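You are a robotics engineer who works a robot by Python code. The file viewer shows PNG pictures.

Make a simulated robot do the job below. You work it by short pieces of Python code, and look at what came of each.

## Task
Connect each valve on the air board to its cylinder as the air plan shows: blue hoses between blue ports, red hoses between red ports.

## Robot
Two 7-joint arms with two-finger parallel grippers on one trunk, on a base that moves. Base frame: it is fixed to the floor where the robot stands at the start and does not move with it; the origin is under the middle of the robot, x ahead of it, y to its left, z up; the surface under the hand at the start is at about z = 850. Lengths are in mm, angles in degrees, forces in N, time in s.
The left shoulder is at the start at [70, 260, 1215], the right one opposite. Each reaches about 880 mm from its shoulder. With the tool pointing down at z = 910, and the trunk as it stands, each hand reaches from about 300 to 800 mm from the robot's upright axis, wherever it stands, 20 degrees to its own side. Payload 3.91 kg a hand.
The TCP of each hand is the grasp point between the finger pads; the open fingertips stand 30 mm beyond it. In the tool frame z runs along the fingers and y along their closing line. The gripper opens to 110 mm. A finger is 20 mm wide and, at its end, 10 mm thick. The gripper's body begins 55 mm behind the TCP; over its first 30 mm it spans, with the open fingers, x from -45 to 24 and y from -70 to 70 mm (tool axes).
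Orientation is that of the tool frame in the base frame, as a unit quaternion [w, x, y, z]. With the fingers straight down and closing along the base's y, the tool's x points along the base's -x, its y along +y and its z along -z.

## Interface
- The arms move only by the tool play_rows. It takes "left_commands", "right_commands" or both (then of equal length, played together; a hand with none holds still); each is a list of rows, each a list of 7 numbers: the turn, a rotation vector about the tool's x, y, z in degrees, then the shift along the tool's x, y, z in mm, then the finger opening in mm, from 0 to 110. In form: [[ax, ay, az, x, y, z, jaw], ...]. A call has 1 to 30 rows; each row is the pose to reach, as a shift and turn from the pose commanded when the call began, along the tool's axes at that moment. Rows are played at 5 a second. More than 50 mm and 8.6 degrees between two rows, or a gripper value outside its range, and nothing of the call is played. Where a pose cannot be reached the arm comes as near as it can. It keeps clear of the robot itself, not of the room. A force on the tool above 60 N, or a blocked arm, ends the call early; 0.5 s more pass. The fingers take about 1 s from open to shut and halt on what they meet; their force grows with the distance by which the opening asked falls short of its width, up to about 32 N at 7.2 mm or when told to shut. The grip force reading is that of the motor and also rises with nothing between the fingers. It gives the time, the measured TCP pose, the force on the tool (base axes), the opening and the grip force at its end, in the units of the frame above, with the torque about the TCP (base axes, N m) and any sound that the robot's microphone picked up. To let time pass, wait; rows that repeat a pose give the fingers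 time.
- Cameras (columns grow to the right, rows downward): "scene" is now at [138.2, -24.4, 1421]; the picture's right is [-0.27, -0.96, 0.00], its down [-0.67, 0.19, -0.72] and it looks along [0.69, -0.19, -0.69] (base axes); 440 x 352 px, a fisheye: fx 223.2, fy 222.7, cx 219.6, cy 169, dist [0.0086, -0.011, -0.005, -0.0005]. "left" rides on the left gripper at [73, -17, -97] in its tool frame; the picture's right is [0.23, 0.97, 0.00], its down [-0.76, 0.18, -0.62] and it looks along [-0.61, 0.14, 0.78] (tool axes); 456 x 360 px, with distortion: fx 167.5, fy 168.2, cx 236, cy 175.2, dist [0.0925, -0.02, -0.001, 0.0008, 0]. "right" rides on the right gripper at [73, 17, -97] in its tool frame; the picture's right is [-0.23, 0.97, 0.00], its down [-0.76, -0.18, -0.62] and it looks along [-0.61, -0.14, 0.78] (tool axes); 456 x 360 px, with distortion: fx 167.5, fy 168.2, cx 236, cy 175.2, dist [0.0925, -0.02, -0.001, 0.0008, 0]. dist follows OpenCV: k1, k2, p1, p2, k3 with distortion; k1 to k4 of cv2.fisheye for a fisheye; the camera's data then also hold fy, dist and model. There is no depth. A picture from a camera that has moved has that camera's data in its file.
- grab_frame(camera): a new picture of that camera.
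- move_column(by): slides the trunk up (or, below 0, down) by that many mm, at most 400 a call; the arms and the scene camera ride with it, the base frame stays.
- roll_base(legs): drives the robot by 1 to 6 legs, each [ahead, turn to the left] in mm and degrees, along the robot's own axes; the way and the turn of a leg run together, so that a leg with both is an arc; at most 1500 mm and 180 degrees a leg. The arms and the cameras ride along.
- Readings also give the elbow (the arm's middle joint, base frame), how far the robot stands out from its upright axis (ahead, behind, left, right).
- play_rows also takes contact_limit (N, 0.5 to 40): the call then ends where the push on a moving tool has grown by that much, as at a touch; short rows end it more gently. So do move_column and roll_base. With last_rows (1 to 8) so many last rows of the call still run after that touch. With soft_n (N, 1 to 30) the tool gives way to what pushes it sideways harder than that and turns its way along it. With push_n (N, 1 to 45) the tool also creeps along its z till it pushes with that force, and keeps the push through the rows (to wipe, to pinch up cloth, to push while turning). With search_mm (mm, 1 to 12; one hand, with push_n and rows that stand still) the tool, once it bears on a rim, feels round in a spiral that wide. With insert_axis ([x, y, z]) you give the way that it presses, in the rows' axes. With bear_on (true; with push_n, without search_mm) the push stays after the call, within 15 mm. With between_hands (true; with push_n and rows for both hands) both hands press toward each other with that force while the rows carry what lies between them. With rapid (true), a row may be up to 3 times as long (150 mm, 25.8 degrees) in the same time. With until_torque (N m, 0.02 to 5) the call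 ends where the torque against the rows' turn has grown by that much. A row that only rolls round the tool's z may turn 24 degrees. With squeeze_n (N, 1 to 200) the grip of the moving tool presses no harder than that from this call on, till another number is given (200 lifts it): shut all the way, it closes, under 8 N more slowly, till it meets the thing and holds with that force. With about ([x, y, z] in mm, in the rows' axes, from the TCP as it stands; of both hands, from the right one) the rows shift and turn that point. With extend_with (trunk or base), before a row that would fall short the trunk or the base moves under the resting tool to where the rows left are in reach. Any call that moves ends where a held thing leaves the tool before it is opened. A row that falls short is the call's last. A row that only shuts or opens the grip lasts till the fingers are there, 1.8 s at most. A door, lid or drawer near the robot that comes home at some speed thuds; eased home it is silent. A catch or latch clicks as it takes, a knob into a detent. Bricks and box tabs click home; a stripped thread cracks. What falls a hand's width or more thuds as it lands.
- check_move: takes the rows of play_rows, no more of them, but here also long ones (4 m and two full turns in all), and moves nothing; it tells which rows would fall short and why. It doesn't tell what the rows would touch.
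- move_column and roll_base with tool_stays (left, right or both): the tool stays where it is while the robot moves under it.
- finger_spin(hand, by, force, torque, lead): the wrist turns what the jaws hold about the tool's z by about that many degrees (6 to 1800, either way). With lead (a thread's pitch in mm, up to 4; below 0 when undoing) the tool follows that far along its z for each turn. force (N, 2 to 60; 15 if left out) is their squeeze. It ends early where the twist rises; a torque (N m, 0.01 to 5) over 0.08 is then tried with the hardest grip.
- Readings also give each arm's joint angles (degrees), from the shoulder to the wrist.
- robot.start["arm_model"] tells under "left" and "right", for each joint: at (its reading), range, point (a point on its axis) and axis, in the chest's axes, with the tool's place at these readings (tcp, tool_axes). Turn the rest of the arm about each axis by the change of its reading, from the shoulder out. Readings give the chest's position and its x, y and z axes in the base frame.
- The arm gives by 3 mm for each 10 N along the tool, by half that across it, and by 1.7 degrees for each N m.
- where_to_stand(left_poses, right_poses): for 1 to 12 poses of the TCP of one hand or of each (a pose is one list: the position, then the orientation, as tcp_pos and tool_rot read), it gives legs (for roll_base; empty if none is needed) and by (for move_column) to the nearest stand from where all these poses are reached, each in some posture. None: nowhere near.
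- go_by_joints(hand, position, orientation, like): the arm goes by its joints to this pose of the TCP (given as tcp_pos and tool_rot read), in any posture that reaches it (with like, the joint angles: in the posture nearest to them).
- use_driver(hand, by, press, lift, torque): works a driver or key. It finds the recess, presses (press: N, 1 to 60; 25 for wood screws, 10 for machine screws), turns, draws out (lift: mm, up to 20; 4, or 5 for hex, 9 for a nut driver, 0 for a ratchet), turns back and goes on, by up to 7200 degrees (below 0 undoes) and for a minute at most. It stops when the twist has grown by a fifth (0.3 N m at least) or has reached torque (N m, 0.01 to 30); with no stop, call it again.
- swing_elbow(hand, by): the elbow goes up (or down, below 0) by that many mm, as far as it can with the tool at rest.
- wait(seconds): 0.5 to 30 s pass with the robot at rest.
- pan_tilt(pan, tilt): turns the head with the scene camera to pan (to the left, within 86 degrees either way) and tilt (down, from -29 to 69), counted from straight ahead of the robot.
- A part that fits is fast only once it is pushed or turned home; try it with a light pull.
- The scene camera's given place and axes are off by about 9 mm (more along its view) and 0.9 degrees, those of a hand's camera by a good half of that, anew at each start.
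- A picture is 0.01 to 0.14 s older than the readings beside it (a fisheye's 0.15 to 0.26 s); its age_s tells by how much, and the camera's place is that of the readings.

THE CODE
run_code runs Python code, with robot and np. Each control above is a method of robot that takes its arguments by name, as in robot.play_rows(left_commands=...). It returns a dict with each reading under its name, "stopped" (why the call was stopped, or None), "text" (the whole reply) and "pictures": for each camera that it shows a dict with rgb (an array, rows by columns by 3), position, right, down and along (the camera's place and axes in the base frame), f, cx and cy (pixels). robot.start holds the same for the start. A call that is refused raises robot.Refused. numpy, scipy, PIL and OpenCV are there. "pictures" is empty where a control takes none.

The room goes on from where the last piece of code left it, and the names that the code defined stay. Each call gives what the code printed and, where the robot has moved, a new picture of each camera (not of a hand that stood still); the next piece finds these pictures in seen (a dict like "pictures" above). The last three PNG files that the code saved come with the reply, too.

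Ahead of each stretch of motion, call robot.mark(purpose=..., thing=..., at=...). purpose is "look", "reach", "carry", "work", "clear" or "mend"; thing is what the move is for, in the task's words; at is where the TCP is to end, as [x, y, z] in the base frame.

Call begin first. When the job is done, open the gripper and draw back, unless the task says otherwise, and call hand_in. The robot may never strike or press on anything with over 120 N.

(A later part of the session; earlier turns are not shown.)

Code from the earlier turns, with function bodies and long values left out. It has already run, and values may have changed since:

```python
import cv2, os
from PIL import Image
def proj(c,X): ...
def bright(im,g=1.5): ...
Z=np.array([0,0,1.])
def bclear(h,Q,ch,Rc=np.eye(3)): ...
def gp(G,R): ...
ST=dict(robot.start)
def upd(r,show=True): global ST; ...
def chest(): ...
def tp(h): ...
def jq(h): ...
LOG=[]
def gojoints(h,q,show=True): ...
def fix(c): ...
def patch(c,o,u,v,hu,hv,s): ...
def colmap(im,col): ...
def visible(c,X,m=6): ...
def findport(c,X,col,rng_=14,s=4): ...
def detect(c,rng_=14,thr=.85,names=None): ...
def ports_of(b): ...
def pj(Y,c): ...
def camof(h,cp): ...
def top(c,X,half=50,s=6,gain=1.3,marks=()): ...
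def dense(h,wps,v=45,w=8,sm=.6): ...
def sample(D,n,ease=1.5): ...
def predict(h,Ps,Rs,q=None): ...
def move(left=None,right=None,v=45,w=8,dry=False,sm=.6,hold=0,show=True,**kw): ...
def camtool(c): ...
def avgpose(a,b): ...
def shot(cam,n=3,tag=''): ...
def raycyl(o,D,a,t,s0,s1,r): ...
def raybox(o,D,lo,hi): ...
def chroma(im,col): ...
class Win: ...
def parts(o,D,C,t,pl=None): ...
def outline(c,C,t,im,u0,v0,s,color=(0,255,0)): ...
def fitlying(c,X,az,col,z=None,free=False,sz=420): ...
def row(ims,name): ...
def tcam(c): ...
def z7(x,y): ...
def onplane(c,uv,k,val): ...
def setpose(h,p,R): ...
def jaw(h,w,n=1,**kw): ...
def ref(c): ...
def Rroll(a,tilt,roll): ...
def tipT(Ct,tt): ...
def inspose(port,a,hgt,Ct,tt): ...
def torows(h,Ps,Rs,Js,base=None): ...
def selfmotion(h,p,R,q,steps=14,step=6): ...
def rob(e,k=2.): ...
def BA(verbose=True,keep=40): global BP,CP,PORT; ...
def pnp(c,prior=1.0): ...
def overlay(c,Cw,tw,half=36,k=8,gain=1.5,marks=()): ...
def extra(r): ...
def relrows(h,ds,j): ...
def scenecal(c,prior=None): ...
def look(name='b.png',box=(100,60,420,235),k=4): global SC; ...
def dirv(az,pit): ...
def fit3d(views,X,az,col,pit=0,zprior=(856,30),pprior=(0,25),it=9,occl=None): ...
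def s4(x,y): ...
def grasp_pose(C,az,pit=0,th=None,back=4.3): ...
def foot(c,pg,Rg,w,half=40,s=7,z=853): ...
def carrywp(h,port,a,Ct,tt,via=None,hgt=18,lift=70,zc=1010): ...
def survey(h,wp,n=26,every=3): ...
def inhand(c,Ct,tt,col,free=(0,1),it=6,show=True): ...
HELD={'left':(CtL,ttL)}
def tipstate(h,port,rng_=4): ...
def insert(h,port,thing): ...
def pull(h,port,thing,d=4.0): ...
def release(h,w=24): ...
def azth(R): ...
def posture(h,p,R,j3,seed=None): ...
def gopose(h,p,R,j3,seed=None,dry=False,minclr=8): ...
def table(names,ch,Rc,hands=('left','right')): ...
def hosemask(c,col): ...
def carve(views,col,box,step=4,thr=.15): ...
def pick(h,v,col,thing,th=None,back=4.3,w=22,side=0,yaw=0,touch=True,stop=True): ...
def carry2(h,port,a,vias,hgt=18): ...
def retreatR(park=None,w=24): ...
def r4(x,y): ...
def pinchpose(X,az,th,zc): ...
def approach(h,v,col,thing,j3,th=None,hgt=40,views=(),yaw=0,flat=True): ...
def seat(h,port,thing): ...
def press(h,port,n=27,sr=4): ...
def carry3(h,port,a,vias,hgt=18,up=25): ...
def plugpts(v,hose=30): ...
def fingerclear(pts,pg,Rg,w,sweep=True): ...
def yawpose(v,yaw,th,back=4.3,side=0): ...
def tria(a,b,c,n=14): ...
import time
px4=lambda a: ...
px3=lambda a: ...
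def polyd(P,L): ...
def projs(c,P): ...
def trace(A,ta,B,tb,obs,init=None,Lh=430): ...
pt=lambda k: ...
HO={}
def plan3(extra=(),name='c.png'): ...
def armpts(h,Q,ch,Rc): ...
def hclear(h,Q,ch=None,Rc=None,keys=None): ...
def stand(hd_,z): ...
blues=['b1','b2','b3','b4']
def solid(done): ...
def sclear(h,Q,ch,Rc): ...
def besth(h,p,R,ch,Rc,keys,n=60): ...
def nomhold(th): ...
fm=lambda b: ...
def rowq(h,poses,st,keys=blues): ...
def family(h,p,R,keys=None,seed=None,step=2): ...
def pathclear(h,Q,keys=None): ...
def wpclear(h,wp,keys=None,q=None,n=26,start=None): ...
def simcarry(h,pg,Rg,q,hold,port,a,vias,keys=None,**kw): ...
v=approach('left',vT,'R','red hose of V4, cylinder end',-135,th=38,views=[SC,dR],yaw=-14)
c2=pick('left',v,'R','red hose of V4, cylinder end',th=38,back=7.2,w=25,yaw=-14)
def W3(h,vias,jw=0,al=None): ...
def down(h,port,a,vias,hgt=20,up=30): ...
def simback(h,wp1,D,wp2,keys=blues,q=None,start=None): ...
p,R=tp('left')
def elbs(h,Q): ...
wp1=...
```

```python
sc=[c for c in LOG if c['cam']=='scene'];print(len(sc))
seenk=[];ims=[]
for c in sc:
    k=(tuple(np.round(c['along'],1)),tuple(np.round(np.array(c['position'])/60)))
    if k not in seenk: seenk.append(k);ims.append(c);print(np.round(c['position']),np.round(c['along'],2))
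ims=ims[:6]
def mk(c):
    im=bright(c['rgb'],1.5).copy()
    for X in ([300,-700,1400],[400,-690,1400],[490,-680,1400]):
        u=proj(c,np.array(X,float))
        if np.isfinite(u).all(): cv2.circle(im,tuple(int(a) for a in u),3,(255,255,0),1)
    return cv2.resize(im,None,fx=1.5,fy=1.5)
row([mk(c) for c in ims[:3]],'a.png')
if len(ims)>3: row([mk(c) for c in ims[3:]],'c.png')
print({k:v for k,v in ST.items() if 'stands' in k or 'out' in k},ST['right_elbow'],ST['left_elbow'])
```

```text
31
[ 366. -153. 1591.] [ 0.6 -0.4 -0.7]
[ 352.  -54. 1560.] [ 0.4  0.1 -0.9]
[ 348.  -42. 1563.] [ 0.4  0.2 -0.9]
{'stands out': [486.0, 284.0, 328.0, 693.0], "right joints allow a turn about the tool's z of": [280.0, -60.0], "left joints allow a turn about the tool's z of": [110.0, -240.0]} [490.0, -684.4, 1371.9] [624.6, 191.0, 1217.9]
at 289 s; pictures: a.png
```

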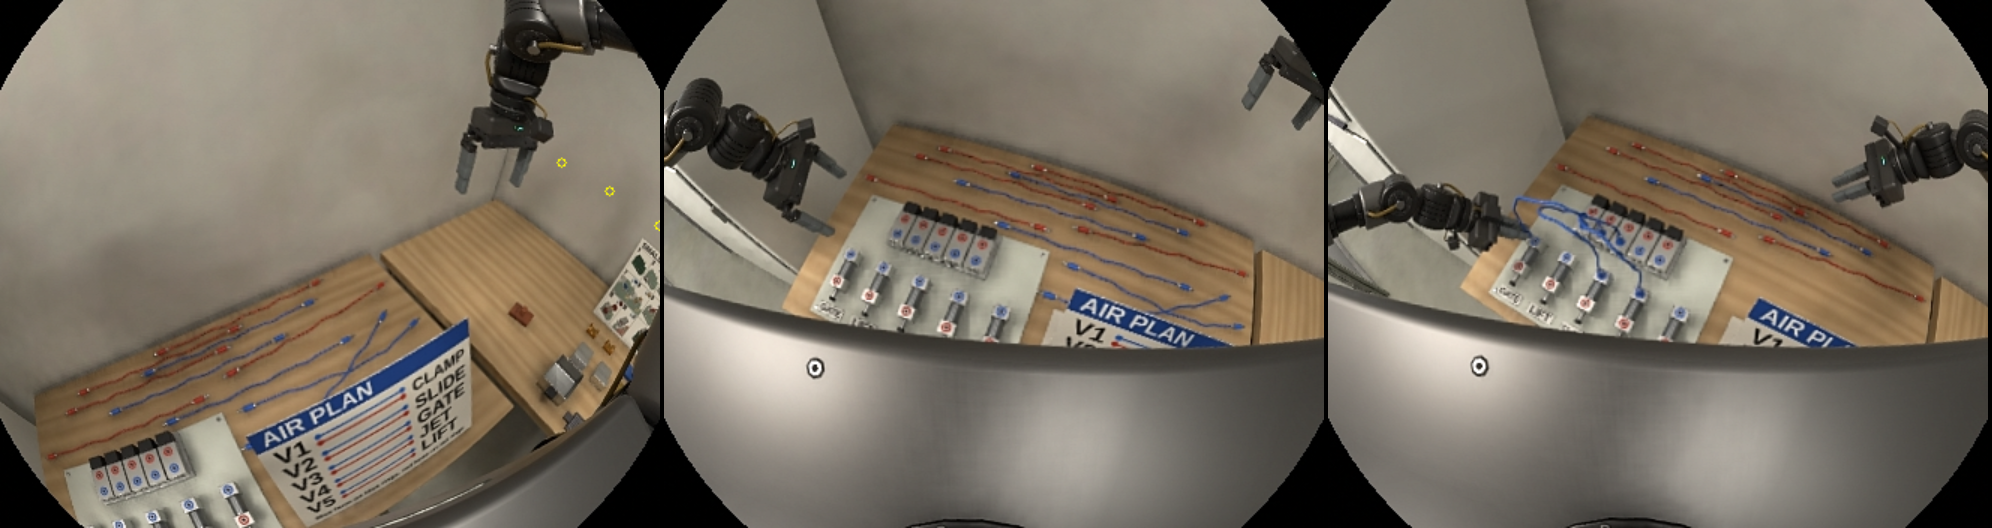

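```python
wp1=[(p+[0,0,30],R,0)]+W3('left',[(690,-130,1000,-55,38,15),(705,-40,1115,-62,35,70),(700,70,1162,-68,33,135),(655,122,1162,-72,33,178)])
wp2=down('left','JETR',-65,[(450,45,1145,-75,44,180),(436,15,1070,-70,0,180)])
Q,Q2=simback('left',wp1,190,wp2)
pr,Rr=tp('right');wr=[(pr+[10,0,110],Rr,25)];wpclear('right',wr,blues,n=6)
robot.mark(purpose='carry',thing='red hose of V4 to JET',at=list(wp2[-1][0]))
r=move(left=wp1,right=wr)
look('b.png',(60,0,440,260),4)
```

```text
ok  clr [ 65.  30. 154. 178.] so 62 jm [79. 23. 22. 13. 28. 73. 82.] {'b1': (84, 0), 'b2': (38, 0), 'b3': (69, 0), 'b4': (7, 0)} of 26 q [ 90.  50. -91. 131. -56.  -2.  90.]
  crossing [82. 68. 49. 35. 30. 38. 54. 75.] hand at [ 466.  103. 1162.]
ok  clr [123. 118. 170. 429.] so 51 jm [81. 64. 52. 11. 29. 91. 82.] {'b1': (81, 13), 'b2': (36, 25), 'b3': (138, 19), 'b4': (57, 20)} of 26 q [ 44.  41. -95. 111. -10. -20.  49.]
ok  clr [151. 875. 308. 138.] so 301 jm [76. 70. 60. 23. 14. 96. 59.] {'b1': (558, 0), 'b2': (481, 0), 'b3': (555, 0), 'b4': (403, 0)} of 6 q [  94.   76.  -80.  121.  -70.   19. -105.]
left [ 656.3  124.  1163.4] err [1.3 2.  1.4] [ 0.2  0.1 -0.1] q [ 90.  50. -92. 130. -56.  -2.  89.] elb [ 522.  476. 1397.] clr [261.  31. 218. 314. 238.] F [0.4, -0.1, 0.5] w 11.2 31.9
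right [ 724.3 -397.6 1233.6] err [ 0.9 -0.5  2. ] [ 0. -0. -0.] q [  92.   76.  -78.  121.  -70.   19. -105.] elb [ 497. -676. 1404.] clr [213. 875. 315. 457. 137.] F [-0.5, -0.7, 0.5] w 25.0 0.1
t 294.2 stopped None chest z 1395.7 {"left joints allow a turn about the tool's z of": [260.0, -80.0], "right joints allow a turn about the tool's z of": [270.0, -60.0]}
at 294 s; pictures: scene, right, left, b.png
```

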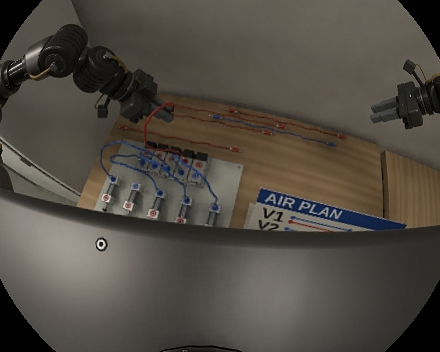

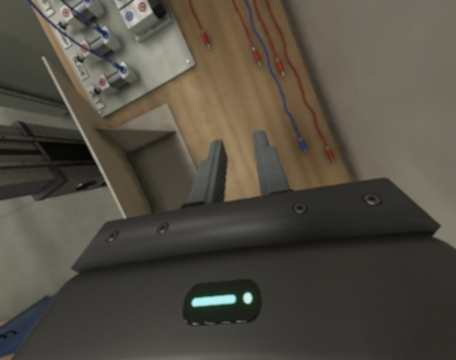

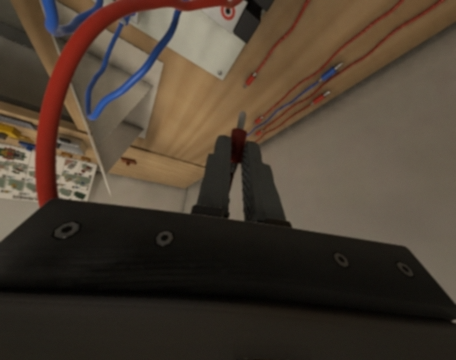

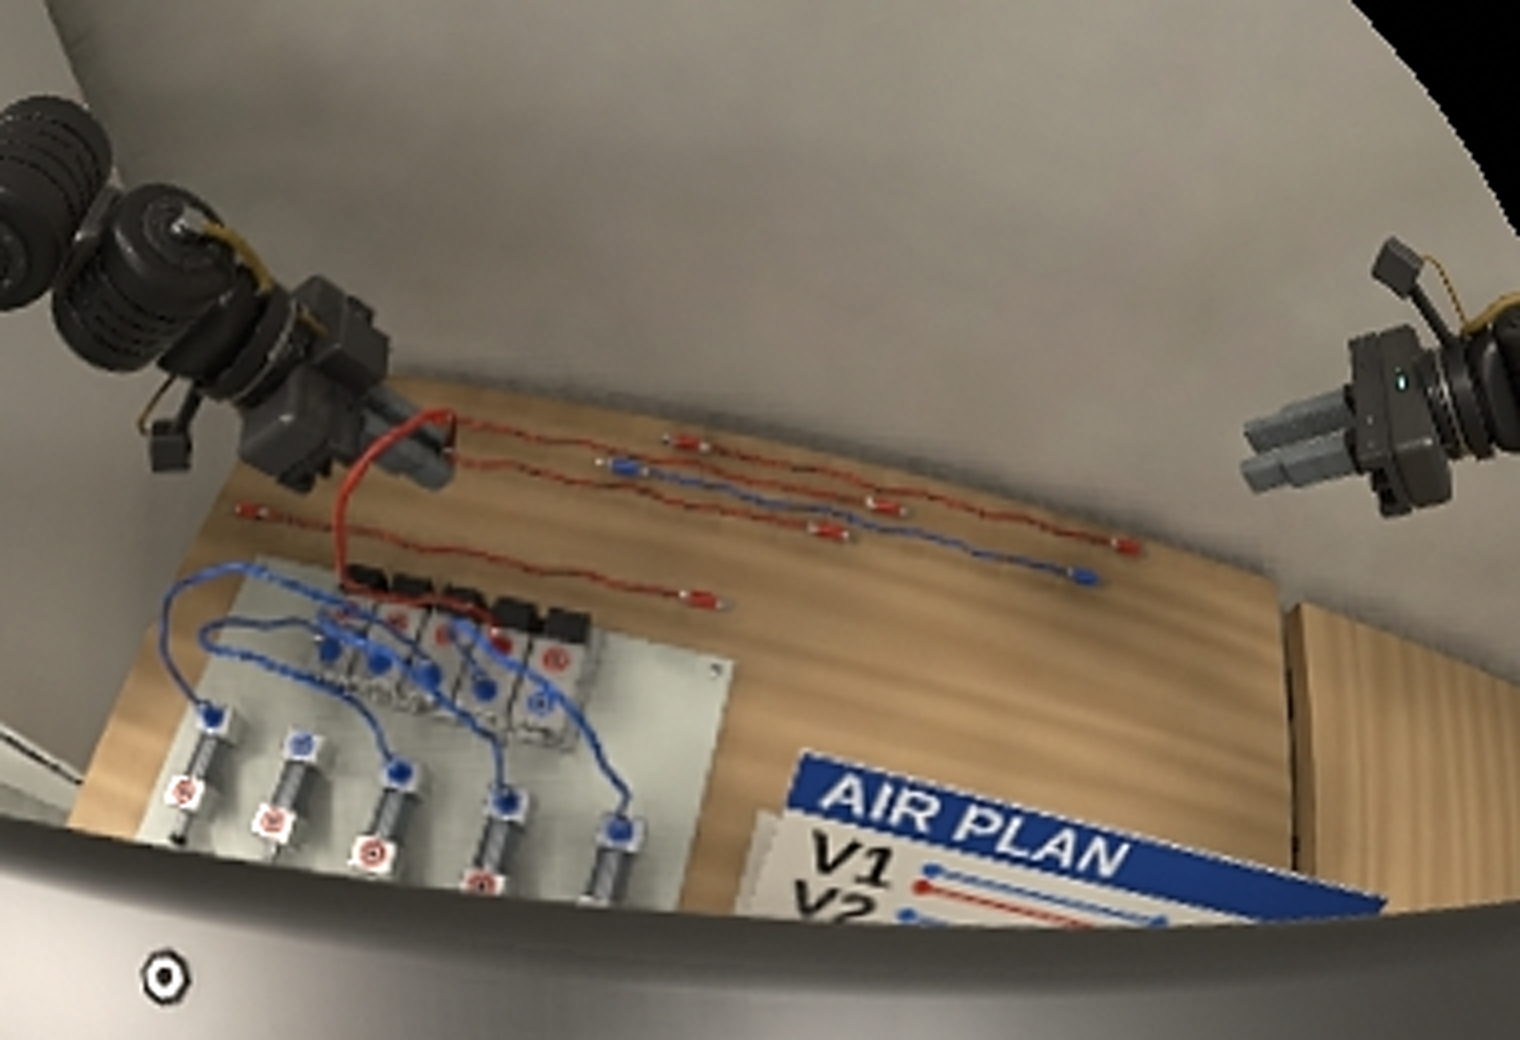

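```python
Lp=shot('left');detect(Lp,6);dL=ref(Lp);fL=fix(dL);p,R=dL['tp'];Ct_,tt_=HELD['left'];print(list(Lp['det']),p)
C=p+R@Ct_;t=R@tt_;print(C,t)
HO['r4']=trace(pt('V4R'),Z,C-20*t,-t,[(SC,px4([(480,612),(440,603),(390,597),(350,585),(340,540),(342,500),(365,460),(400,432),(435,413),(452,425)])),(fL,np.array([(47,195),(47,150),(53,105),(65,65),(90,28),(125,7),(170,2),(220,2)],float))],init=[(645,110,1000),(615,140,1070),(590,150,1150),(600,120,1220),(630,95,1230)])
print(HO['r4'][::5].round());plan3([[C+t*26,C-20*t,p,p-R[:,2]*190]])
```

```text
[] [ 655.9  124.2 1163.5]
[ 661.1  109.7 1135.3] [-0.1  0.3 -0.9]
len 471 top [ 595.  132. 1205.] err [np.float64(2.2), np.float64(1.1)]
[[ 653.  103.  935.]
 [ 633.  114.  994.]
 [ 598.  135. 1071.]
 [ 580.  145. 1117.]
 [ 577.  148. 1131.]
 [ 572.  158. 1143.]
 [ 560.  176. 1161.]
 [ 552.  180. 1174.]
 [ 558.  160. 1173.]
 [ 570.  135. 1172.]
 [ 577.  129. 1186.]
 [ 587.  133. 1203.]
 [ 615.  124. 1201.]
 [ 650.  106. 1178.]]
at 294 s; pictures: c.png
```

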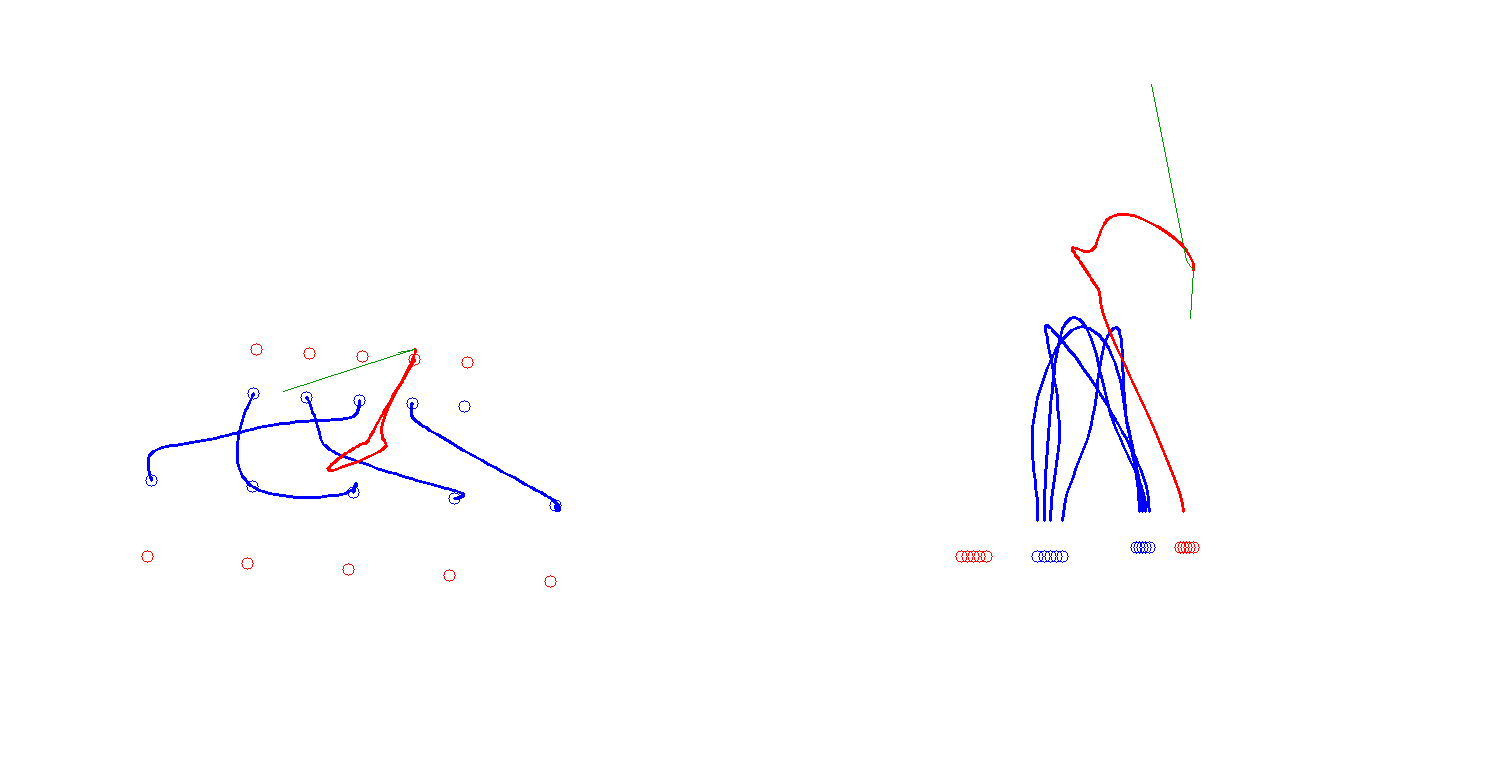

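```python
from scipy.optimize import minimize
NS=18
def ptrans(T,u):
    for a,b in zip(T[:-1],T[1:]):
        u=u-(b@u)/(1+a@b)*(a+b)
    return u
def sdbox(P,lo,hi):
    c=(np.array(lo)+hi)/2;hh=(np.array(hi)-lo)/2;q=np.abs(P-c)-hh;o=np.maximum(q,0);n=np.linalg.norm(o,axis=1);ins=n==0
    g=o/np.maximum(n,1e-9)[:,None];g[ins]=np.eye(3)[q[ins].argmax(1)];return np.where(ins,q.max(1),n),g*np.sign(P-c)
def gripsd(h,P):
    sy=-17 if h=='left' else 17
    D=[sdbox(P,(-10,-16,-55),(10,16,28)),sdbox(P,(-45,-70,-100),(24,70,-55)),sdbox(P,(-38,-38,-230),(38,38,-100)),sdbox(P,(20,sy-12,-122),(95,sy+12,-92))]
    d=np.array([a for a,b in D]);i=d.argmin(0);return d.min(0),np.array([b for a,b in D])[i,np.arange(len(P))]
class Rod:
    def __init__(s,C,ta,Lg=115,gj=.7,L=432,h='left',obst=()):
        a=np.r_[0,np.cumsum(np.linalg.norm(np.diff(C,axis=0),axis=1))];u=np.linspace(0,a[-1],NS+1)
        s.X=np.array([np.interp(u,a,C[:,k]) for k in range(3)]).T;s.l=L/NS;s.Lg=Lg;s.gj=gj;s.ta=np.array(ta,float);s.off=None;s.tw=0;s.h=h;s.L=L
        s.u0=np.cross(s.ta,[1,0,0]);s.u0/=np.linalg.norm(s.u0);s.obst=list(obst)
    def copy(s):
        import copy;return copy.deepcopy(s)
    def twist(s,T,m):
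        u=ptrans(T,s.u0);a=np.arctan2(np.cross(u,m)@T[-1],u@m)
        if s.off is None: s.off=a
        a-=s.off;return s.tw+(a-s.tw+np.pi)%(2*np.pi)-np.pi
    def step(s,p,R,hold,it=3):
        Ct,tt=hold;t=R@tt;B=p+R@Ct-20*t;m=R[:,1];l=s.l;A=s.X[0].copy()
        s.X+=np.linspace(0,1,NS+1)[:,None]**3*(B-s.X[-1])
        def f(x,X0):
            X=np.vstack([A-s.ta*l,A,x.reshape(-1,3),B,B+t*l]);e=np.diff(X,axis=0);n=np.linalg.norm(e,axis=1);T=e/n[:,None];G=np.zeros_like(X);ge=np.zeros_like(e)
            c=(T[:-1]*T[1:]).sum(1);w=np.ones(len(c));w[[0,-1]]=1.6;E=(w*2*(1-c)/(1+c+1e-3)).sum()/l;dc=-w*4/(1+c+1e-3)**2/l
            ge[:-1]+=dc[:,None]*(T[1:]-c[:,None]*T[:-1])/n[:-1,None];ge[1:]+=dc[:,None]*(T[:-1]-c[:,None]*T[1:])/n[1:,None]
            tw=s.twist(T,m);E+=.5*s.gj*tw**2/s.L;kb=2*np.cross(T[:-1],T[1:])/(1+c+1e-3)[:,None];k=s.gj*tw/s.L
            ge[:-1]+=k*kb/(2*n[:-1,None]);ge[1:]+=k*kb/(2*n[1:,None])
            ks=2e-3;E+=.5*ks*((n[1:-1]-l)**2).sum();ge[1:-1]+=ks*(n[1:-1]-l)[:,None]*T[1:-1]
            G[1:]+=ge;G[:-1]-=ge;Y=X[2:-2];wg=l/s.Lg**3;E+=wg*Y[:,2].sum();G[2:-2,2]+=wg
            d=np.minimum(Y[:,2]-856,0);E+=.5*ks*d@d;G[2:-2,2]+=ks*d
            kv=2e-7;E+=.5*kv*((Y-X0)**2).sum();G[2:-2]+=kv*(Y-X0)
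            for u in (0,.33,.67):
                P=X[2:-3]*(1-u)+X[3:-2]*u;d,g=gripsd(s.h,(P-p)@R);d=np.minimum(d-4,0);E+=.5*ks*.3*d@d;g=(g@R.T)*(ks*.3*d)[:,None]
                for kd,O in s.obst:
                    dd,i=kd.query(P,distance_upper_bound=14);ok=np.isfinite(dd)
                    if ok.any(): d=dd[ok]-14;E+=.5*ks*.03*d@d;g[ok]+=(P[ok]-O[i[ok]])/dd[ok,None]*(ks*.03*d)[:,None]
                G[2:-3]+=g*(1-u);G[3:-2]+=g*u
            s._tw=tw;return E*1e3,G[2:-2].ravel()*1e3
        for k in range(it):
            X0=s.X[1:-1].copy();r=minimize(f,X0.ravel(),args=(X0,),jac=True,method='L-BFGS-B',bounds=[(a-8,a+8) for a in X0.ravel()],options=dict(maxiter=40,ftol=1e-12,gtol=1e-4))
            f(r.x,X0);s.tw=s._tw;s.X[1:-1]=r.x.reshape(-1,3);s.X[-1]=B
        s.gd=gripsd(s.h,(s.X[1:-2]-p)@R)[0].min();s.pose=(p,R);return s.X
def runrod(rod,start,wp,hold,n=40,it=2):
    h=rod.h;sv=(ST[h+'_tcp_pos'],ST[h+'_tool_rot']);setpose(h,*start);Ps,Rs,_=sample(dense(h,wp),n,ease=.1);ST[h+'_tcp_pos'],ST[h+'_tool_rot']=sv;gd=[];Xs=[]
    for a,b in zip(Ps,Rs): Xs.append(rod.step(a,b,hold,it).copy());gd.append(rod.gd)
    return np.array(Xs),np.array(gd)
C0=np.array([[653,103,935],[644,98,970],[616,78,988],[575,43,981],[545,10,957],[539,-12,929],[545,-32,905],[551,-56,887],[565,-79,872],[589,-98,859],[615,-117,856],[640,-137,856],[655,-149,856.]])
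pk=c2['tp'];obsS=px4([(480,612),(440,603),(390,597),(350,585),(340,540),(342,500),(365,460),(400,432),(435,413),(452,425)]);obsL=np.array([(47,195),(47,150),(53,105),(65,65),(90,28),(125,7),(170,2),(220,2)],float)
t0=time.time();rods={};ims=[]
for Lg,gj in ((115,.7),(115,.1),(160,.7)):
    rod=Rod(C0,Z,Lg,gj);rod.step(*pk,HELD['left'],6);print('start',rod.X[2::3].round().tolist())
    Xs,gd=runrod(rod,pk,wp1,HELD['left'],n=36);rod.step(p,R,HELD['left'],8);rods[Lg,gj]=rod
    print(Lg,gj,'tw',np.degrees(rod.tw).round(),'err',polyd(obsS,proj(SC,rod.X)).mean().round(1),polyd(obsL,proj(fL,rod.X)).mean().round(1),rod.X[2::2].round().tolist(),time.time()-t0)
im=bright(cv2.resize(SC['rgb'],None,fx=4,fy=4,interpolation=cv2.INTER_CUBIC),1.5)
for rod,col in zip(rods.values(),((0,255,0),(255,255,0),(0,255,255))): cv2.polylines(im,[((proj(SC,rod.X)+.5)*4).astype(np.int32)],False,col,1)
Image.fromarray(im[200:900,240:1100]).save('a.png')
```

```text
start [[634.0, 93.0, 977.0], [576.0, 56.0, 988.0], [540.0, 11.0, 947.0], [546.0, -36.0, 894.0], [588.0, -83.0, 862.0], [641.0, -131.0, 856.0]]
115 0.7 tw 124.0 err 13.9 9.8 [[638.0, 103.0, 980.0], [607.0, 102.0, 1017.0], [574.0, 95.0, 1051.0], [549.0, 84.0, 1090.0], [542.0, 73.0, 1136.0], [561.0, 66.0, 1179.0], [601.0, 69.0, 1203.0], [645.0, 84.0, 1193.0], [663.0, 103.0, 1154.0]] 7.8794472217559814
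start [[634.0, 93.0, 977.0], [576.0, 56.0, 988.0], [540.0, 12.0, 947.0], [546.0, -36.0, 894.0], [588.0, -83.0, 862.0], [641.0, -131.0, 856.0]]
115 0.1 tw 183.0 err 18.5 61.6 [[640.0, 94.0, 980.0], [614.0, 74.0, 1015.0], [588.0, 50.0, 1047.0], [570.0, 27.0, 1085.0], [568.0, 14.0, 1131.0], [586.0, 18.0, 1174.0], [619.0, 42.0, 1199.0], [651.0, 76.0, 1191.0], [663.0, 103.0, 1154.0]] 14.630650520324707
start [[637.0, 94.0, 978.0], [582.0, 56.0, 999.0], [545.0, 7.0, 965.0], [550.0, -40.0, 913.0], [589.0, -84.0, 873.0], [641.0, -131.0, 857.0]]
160 0.7 tw 99.0 err 8.3 11.3 [[640.0, 106.0, 981.0], [613.0, 109.0, 1021.0], [583.0, 110.0, 1058.0], [558.0, 107.0, 1099.0], [547.0, 100.0, 1144.0], [561.0, 91.0, 1189.0], [602.0, 86.0, 1211.0], [646.0, 90.0, 1196.0], [663.0, 103.0, 1154.0]] 21.609930276870728
at 294 s; pictures: a.png
```

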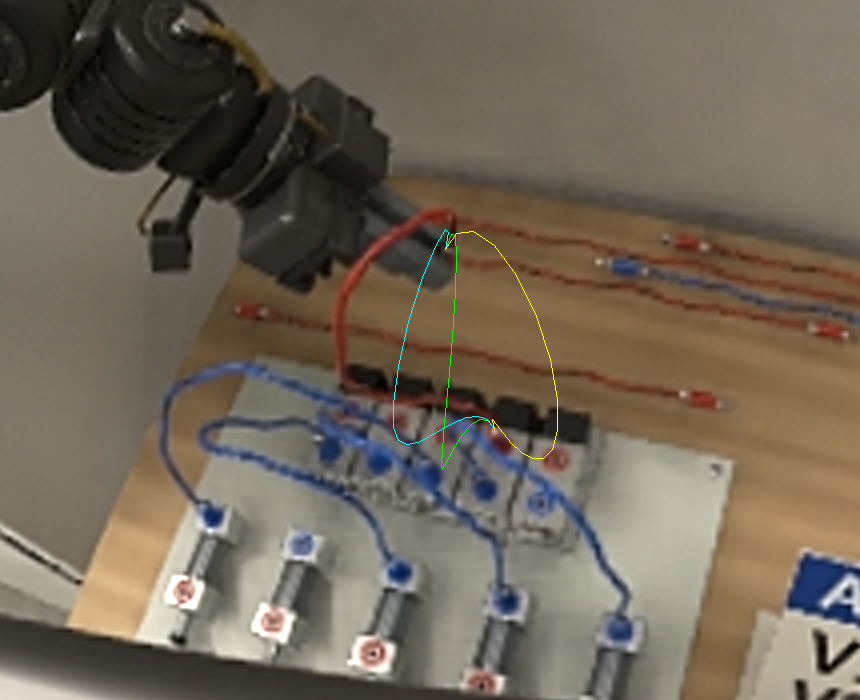

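```python
res_=[];t0=time.time()
for Lg in (130,170):
  for L in (410,430):
    rod=rods[160,.7].copy();rod.Lg=Lg;rod.L=L;rod.l=L/NS
    for k in range(6):
        rod.step(p,R,HELD['left'],5);e=(polyd(obsS,proj(SC,rod.X)).mean(),polyd(obsL,proj(fL,rod.X)).mean()/3);res_.append((sum(e),rod.copy()))
        print(Lg,L,k*30,np.round(e,1),np.degrees(rod.tw).round(),end=' | ')
        rod.off-=np.radians(30);rod.tw+=np.radians(30)
    print()
res_.sort(key=lambda a:a[0]);rod0=res_[0][1];print(rod0.Lg,rod0.L,rod0.X[2::2].round().tolist(),time.time()-t0)
im=bright(cv2.resize(SC['rgb'],None,fx=4,fy=4,interpolation=cv2.INTER_CUBIC),1.5);cv2.polylines(im,[((proj(SC,rod0.X)+.5)*4).astype(np.int32)],False,(0,255,0),1)
Image.fromarray(im[200:900,240:1100]).save('a.png')
```

```text
130 410 0 [9.4 3.3] 103.0 | 130 410 30 [8.7 2.5] 128.0 | 130 410 60 [7.1 2. ] 148.0 | 130 410 90 [4.5 4.9] 160.0 | 130 410 120 [2.8 6.7] 174.0 | 130 410 150 [2.2 7.4] 178.0 | 
130 430 0 [8.8 3.3] 100.0 | 130 430 30 [8.  3.8] 125.0 | 130 430 60 [6.7 6.4] 145.0 | 130 430 90 [5.5 9.3] 165.0 | 130 430 120 [ 3.1 12.9] 177.0 | 130 430 150 [ 2.5 15.5] 191.0 | 
170 410 0 [9.  4.3] 102.0 | 170 410 30 [7.4 3.1] 124.0 | 170 410 60 [6.  2.2] 142.0 | 170 410 90 [3.9 2.7] 159.0 | 170 410 120 [2.1 4.3] 170.0 | 170 410 150 [2.4 5.5] 178.0 | 
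170 430 0 [8.1 3.6] 99.0 | 170 430 30 [6.9 3.9] 121.0 | 170 430 60 [5.5 5.7] 140.0 | 170 430 90 [3.6 8.2] 157.0 | 170 430 120 [ 2.3 11.7] 171.0 | 170 430 150 [ 2.  12.5] 184.0 | 
170 410 [[644.0, 110.0, 979.0], [625.0, 122.0, 1019.0], [602.0, 136.0, 1056.0], [582.0, 145.0, 1096.0], [570.0, 146.0, 1140.0], [577.0, 136.0, 1183.0], [607.0, 115.0, 1208.0], [646.0, 99.0, 1195.0], [663.0, 103.0, 1154.0]] 9.368176460266113
at 294 s; pictures: a.png
```

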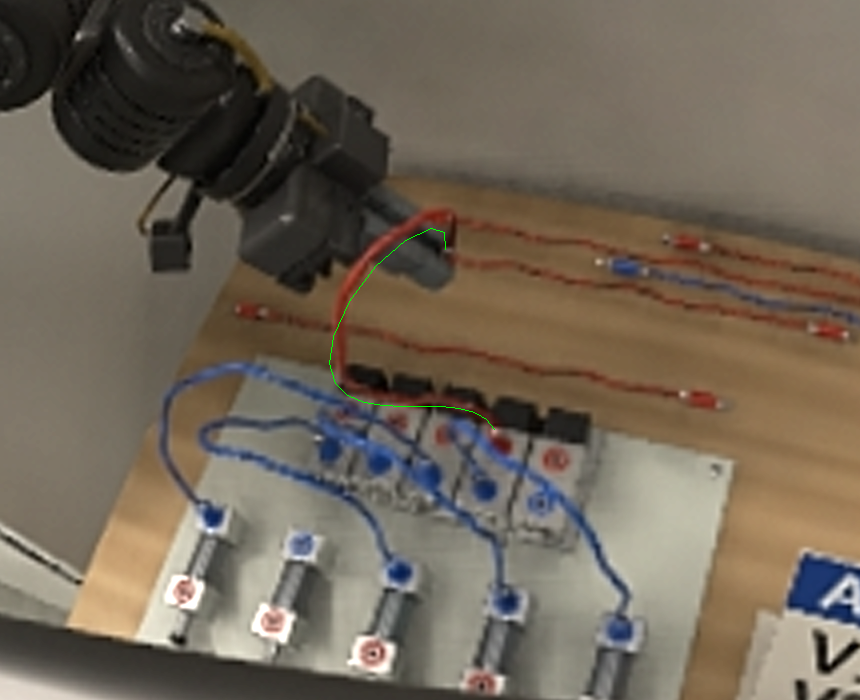

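```python
def loopaz(Xs):
    """unwrapped azimuth in which the hose leaves the plug (where it runs level)"""
    o=[]
    for X in Xs:
        e=np.diff(X[::-1],axis=0);i=np.argmax(e[:,2]<0) if (e[:,2]<0).any() else 5;o.append(np.arctan2(e[i,1],e[i,0]))
    return np.degrees(np.unwrap(o))
def testpath(rod,start,wp,n=40,show=True):
    r_=rod.copy();Xs,gd=runrod(r_,start,wp,HELD[rod.h],n);az=loopaz(Xs)
    if show: print(' az',az[::4].round().astype(int).tolist(),int(az[-1]),'gd',gd[::4].round().astype(int).tolist(),'tw %.0f'%np.degrees(r_.tw))
    return r_,Xs
end=down('left','JETR',-65,[(436,15,1070,-70,0,180)])
t0=time.time();outs=[]
for nm,vias in dict(straight=[(466,103,1162,-72,33,178),(450,45,1145,-75,44,180)],
   far=[(640,215,1162,-65,33,180),(560,215,1162,-60,33,180),(460,140,1160,-60,36,180),(445,50,1140,-70,44,180)],
   face=[(650,150,1162,-25,30,180),(560,170,1162,-25,30,180),(460,120,1160,-35,33,180),(440,50,1140,-55,44,180)],
   high=[(640,170,1230,-60,25,180),(560,170,1215,-55,25,180),(460,120,1170,-55,33,180),(440,50,1140,-65,44,180)]).items():
    print(nm,end='');r_,Xs=testpath(rod0,(p,R),W3('left',vias)+end,n=36);outs.append(r_.X)
plan3(outs);print(time.time()-t0)
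```

```text
straight az [143, 118, 106, 92, 111, 112, 120, 106, 130] 131 gd [11, 4, 4, 5, 4, 4, 5, 3, 3] tw 8
far az [153, 180, 198, 214, 239, 264, 290, 315, 330] 345 gd [15, 27, 30, 33, 37, 42, 46, 47, 46] tw 527
face az [146, 149, 161, 168, 170, 154, 135, 127, 129] 130 gd [8, 4, 4, 4, 4, 4, 4, 5, 3] tw 5
high az [156, 172, 216, 245, 267, 285, 301, 318, 330] 344 gd [17, 21, 31, 38, 43, 46, 47, 47, 46] tw 537
27.876380681991577
at 294 s; pictures: c.png
```

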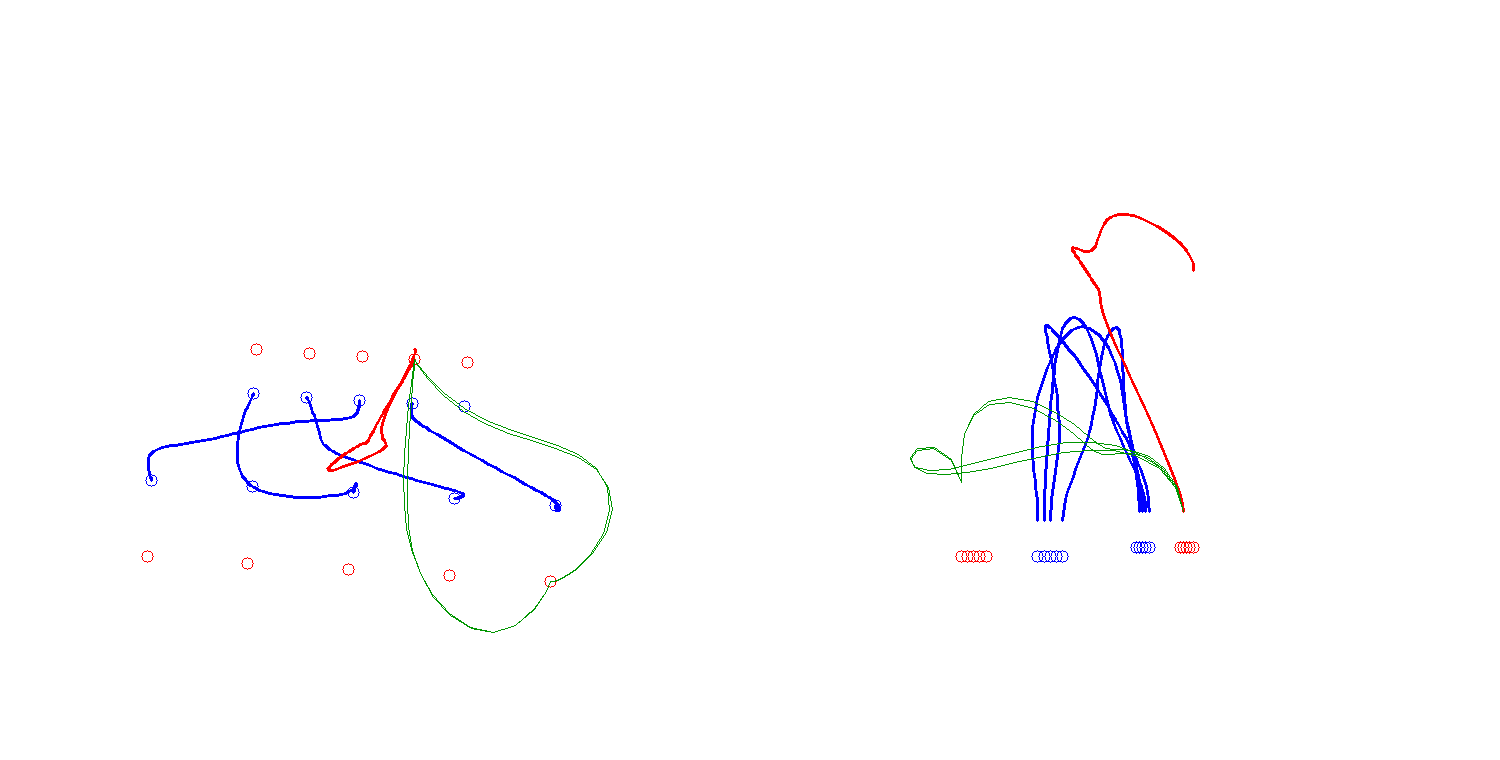

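```python
r=upd(robot.roll_base(legs=[[-190,0]],tool_stays='left'),True)
look('b.png',(60,0,440,260),4)
p,R=tp('left')
vias=[(640,195,1195,-62,27,180),(560,195,1190,-58,27,180),(465,130,1165,-62,34,180),(442,50,1135,-70,44,180)]
wp=W3('left',vias)+down('left','JETR',-65,[(436,15,1065,-70,0,180)],hgt=22,up=30)
Q,Ps=wpclear('left',wp,blues);elbs('left',Q)
r_,Xs=testpath(rod0,(p,R),wp,n=36)
```

```text
left [ 664.   120.8 1162.3] q [ 92.  34. -94.  83. -57.  17.  64.] elb [ 412.  380. 1402.] F [1.1, 0.5, 0.0] w 11.2 32.2
right [ 537.7 -418.7 1232.6] q [  92.   76.  -78.  121.  -70.   18. -105.] elb [ 308. -699. 1407.] F [0.2, 1.3, 0.3] w 25.0 0.0
t 298.7 stopped None chest [56.7, -102.5, 1395.7] [55.3, -104.7, 5.4]
ok  clr [129. 113. 165. 235.] so 76 jm [74. 58. 53.  8. 20. 90. 74.] {'b1': (61, 9), 'b2': (39, 25), 'b3': (74, 6), 'b4': (57, 24)} of 26 q [ 45.  43. -92. 116. -13. -23.  52.]
   elbows [(317, 475, 1380, 121), (331, 460, 1337, 119), (321, 447, 1272, 135), (304, 430, 1217, 159), (290, 415, 1184, 179)]
 az [151, 176, 203, 231, 251, 272, 293, 315, 330] 345 gd [14, 24, 30, 36, 41, 44, 46, 47, 46] tw 526
at 299 s; pictures: scene, right, left, b.png
```

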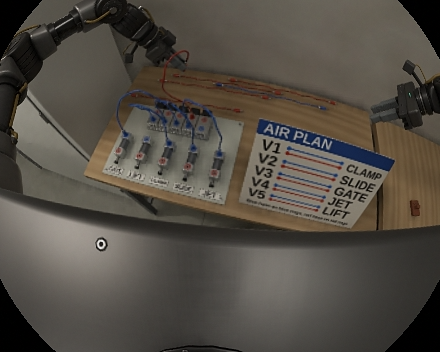

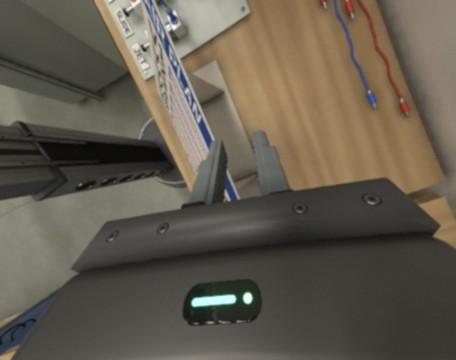

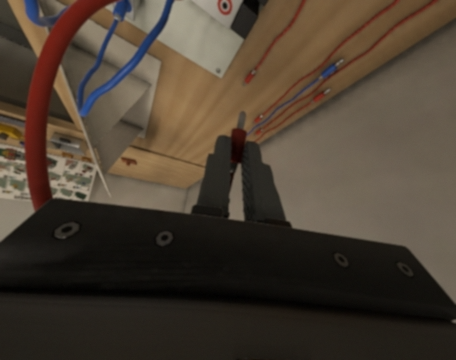

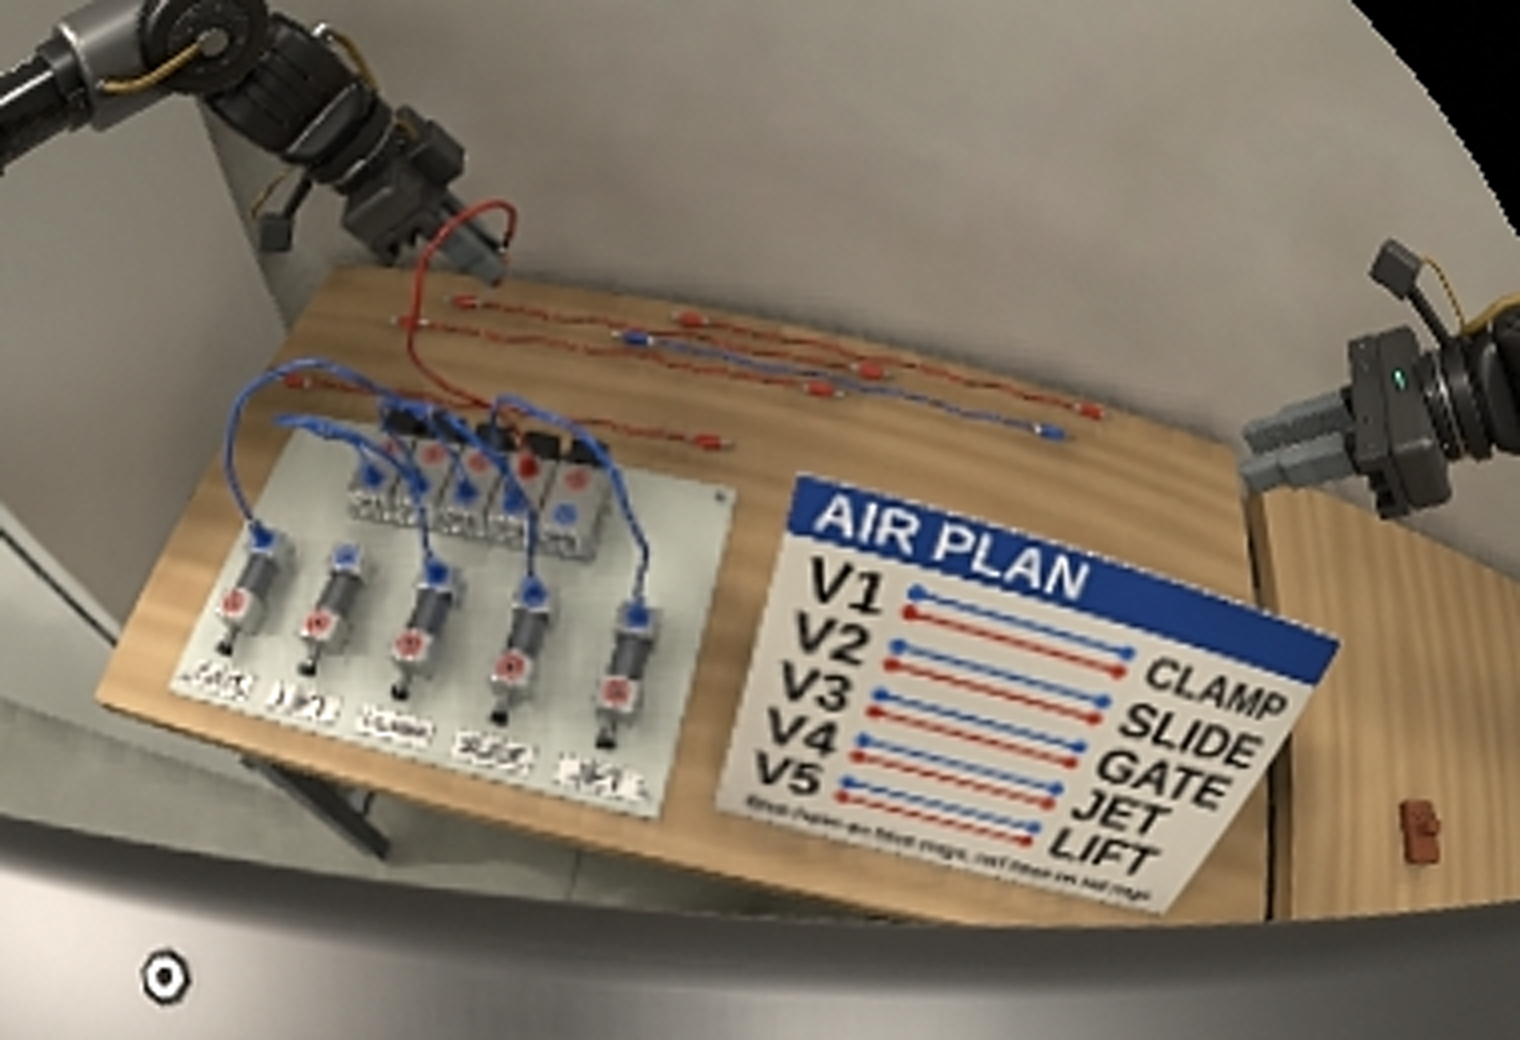

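```python
robot.mark(purpose='carry',thing='red hose of V4 to JET',at=list(wp[-1][0]))
r=move(left=wp[:5],v=38)
look('b.png',(60,0,440,260),4)
```

```text
left [ 434.8   13.5 1067.5] err [-1.2 -1.5  2.5] [-0.   0.  -0.3] q [ 59.  48. -90. 130. -27. -22.  67.] elb [ 313.  442. 1251.] clr [168. 144. 162. 174. 465.] F [-0.2, 0.5, 0.1] w 11.2 32.0
t 301.8 stopped None chest z 1396.0 {"left joints allow a turn about the tool's z of": [240.0, -100.0]}
at 302 s; pictures: scene, left, b.png
```

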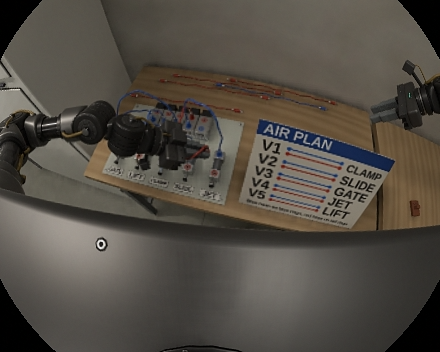

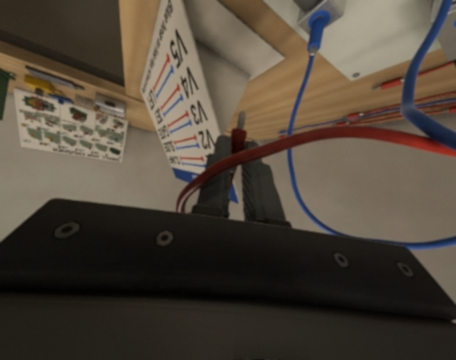

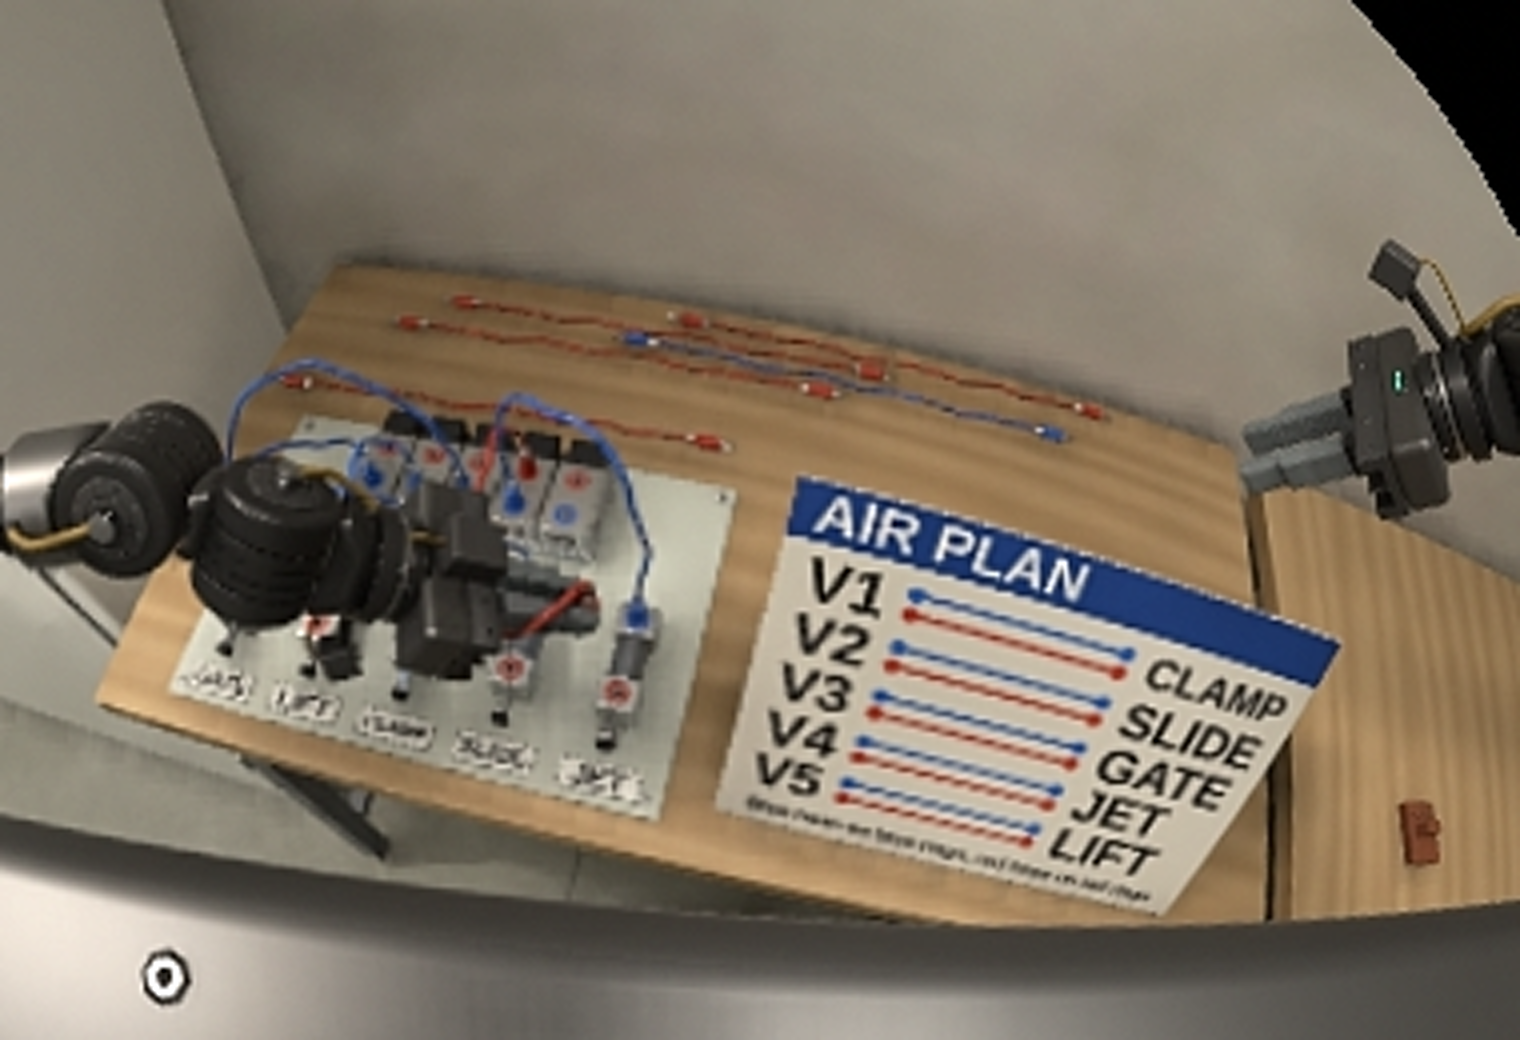

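```python
p1,R1=inspose('JETR',-65,26,*HELD['left'])
r=move(left=[(p1+[0,0,30],R1,0),(p1,R1,0)],v=24)
e,im,c=tipstate('left','JETR',8);row([im,bright(cv2.resize(c['rgb'],None,fx=2,fy=2),1.4)],'a.png');look('b.png',(90,60,260,220),7)
```

```text
left [439.7   2.9 966.6] err [-0.9  2.4 -2.4] [ 0.2  0.2 -0.1] q [ 45.  43. -92. 117. -14. -23.  52.] elb [ 290.  416. 1184.] clr [132. 178. 172.  75. 464.] F [0.8, 0.4, -1.2] w 11.2 31.7
t 303.5 stopped None chest z 1395.7 {"left joints allow a turn about the tool's z of": [230.0, -120.0]}
tip-port [-0.7  2.6 24.6] tilt [-0.0, 0.0] marks ['JETR']
at 304 s; pictures: scene, left, a.png, b.png
```

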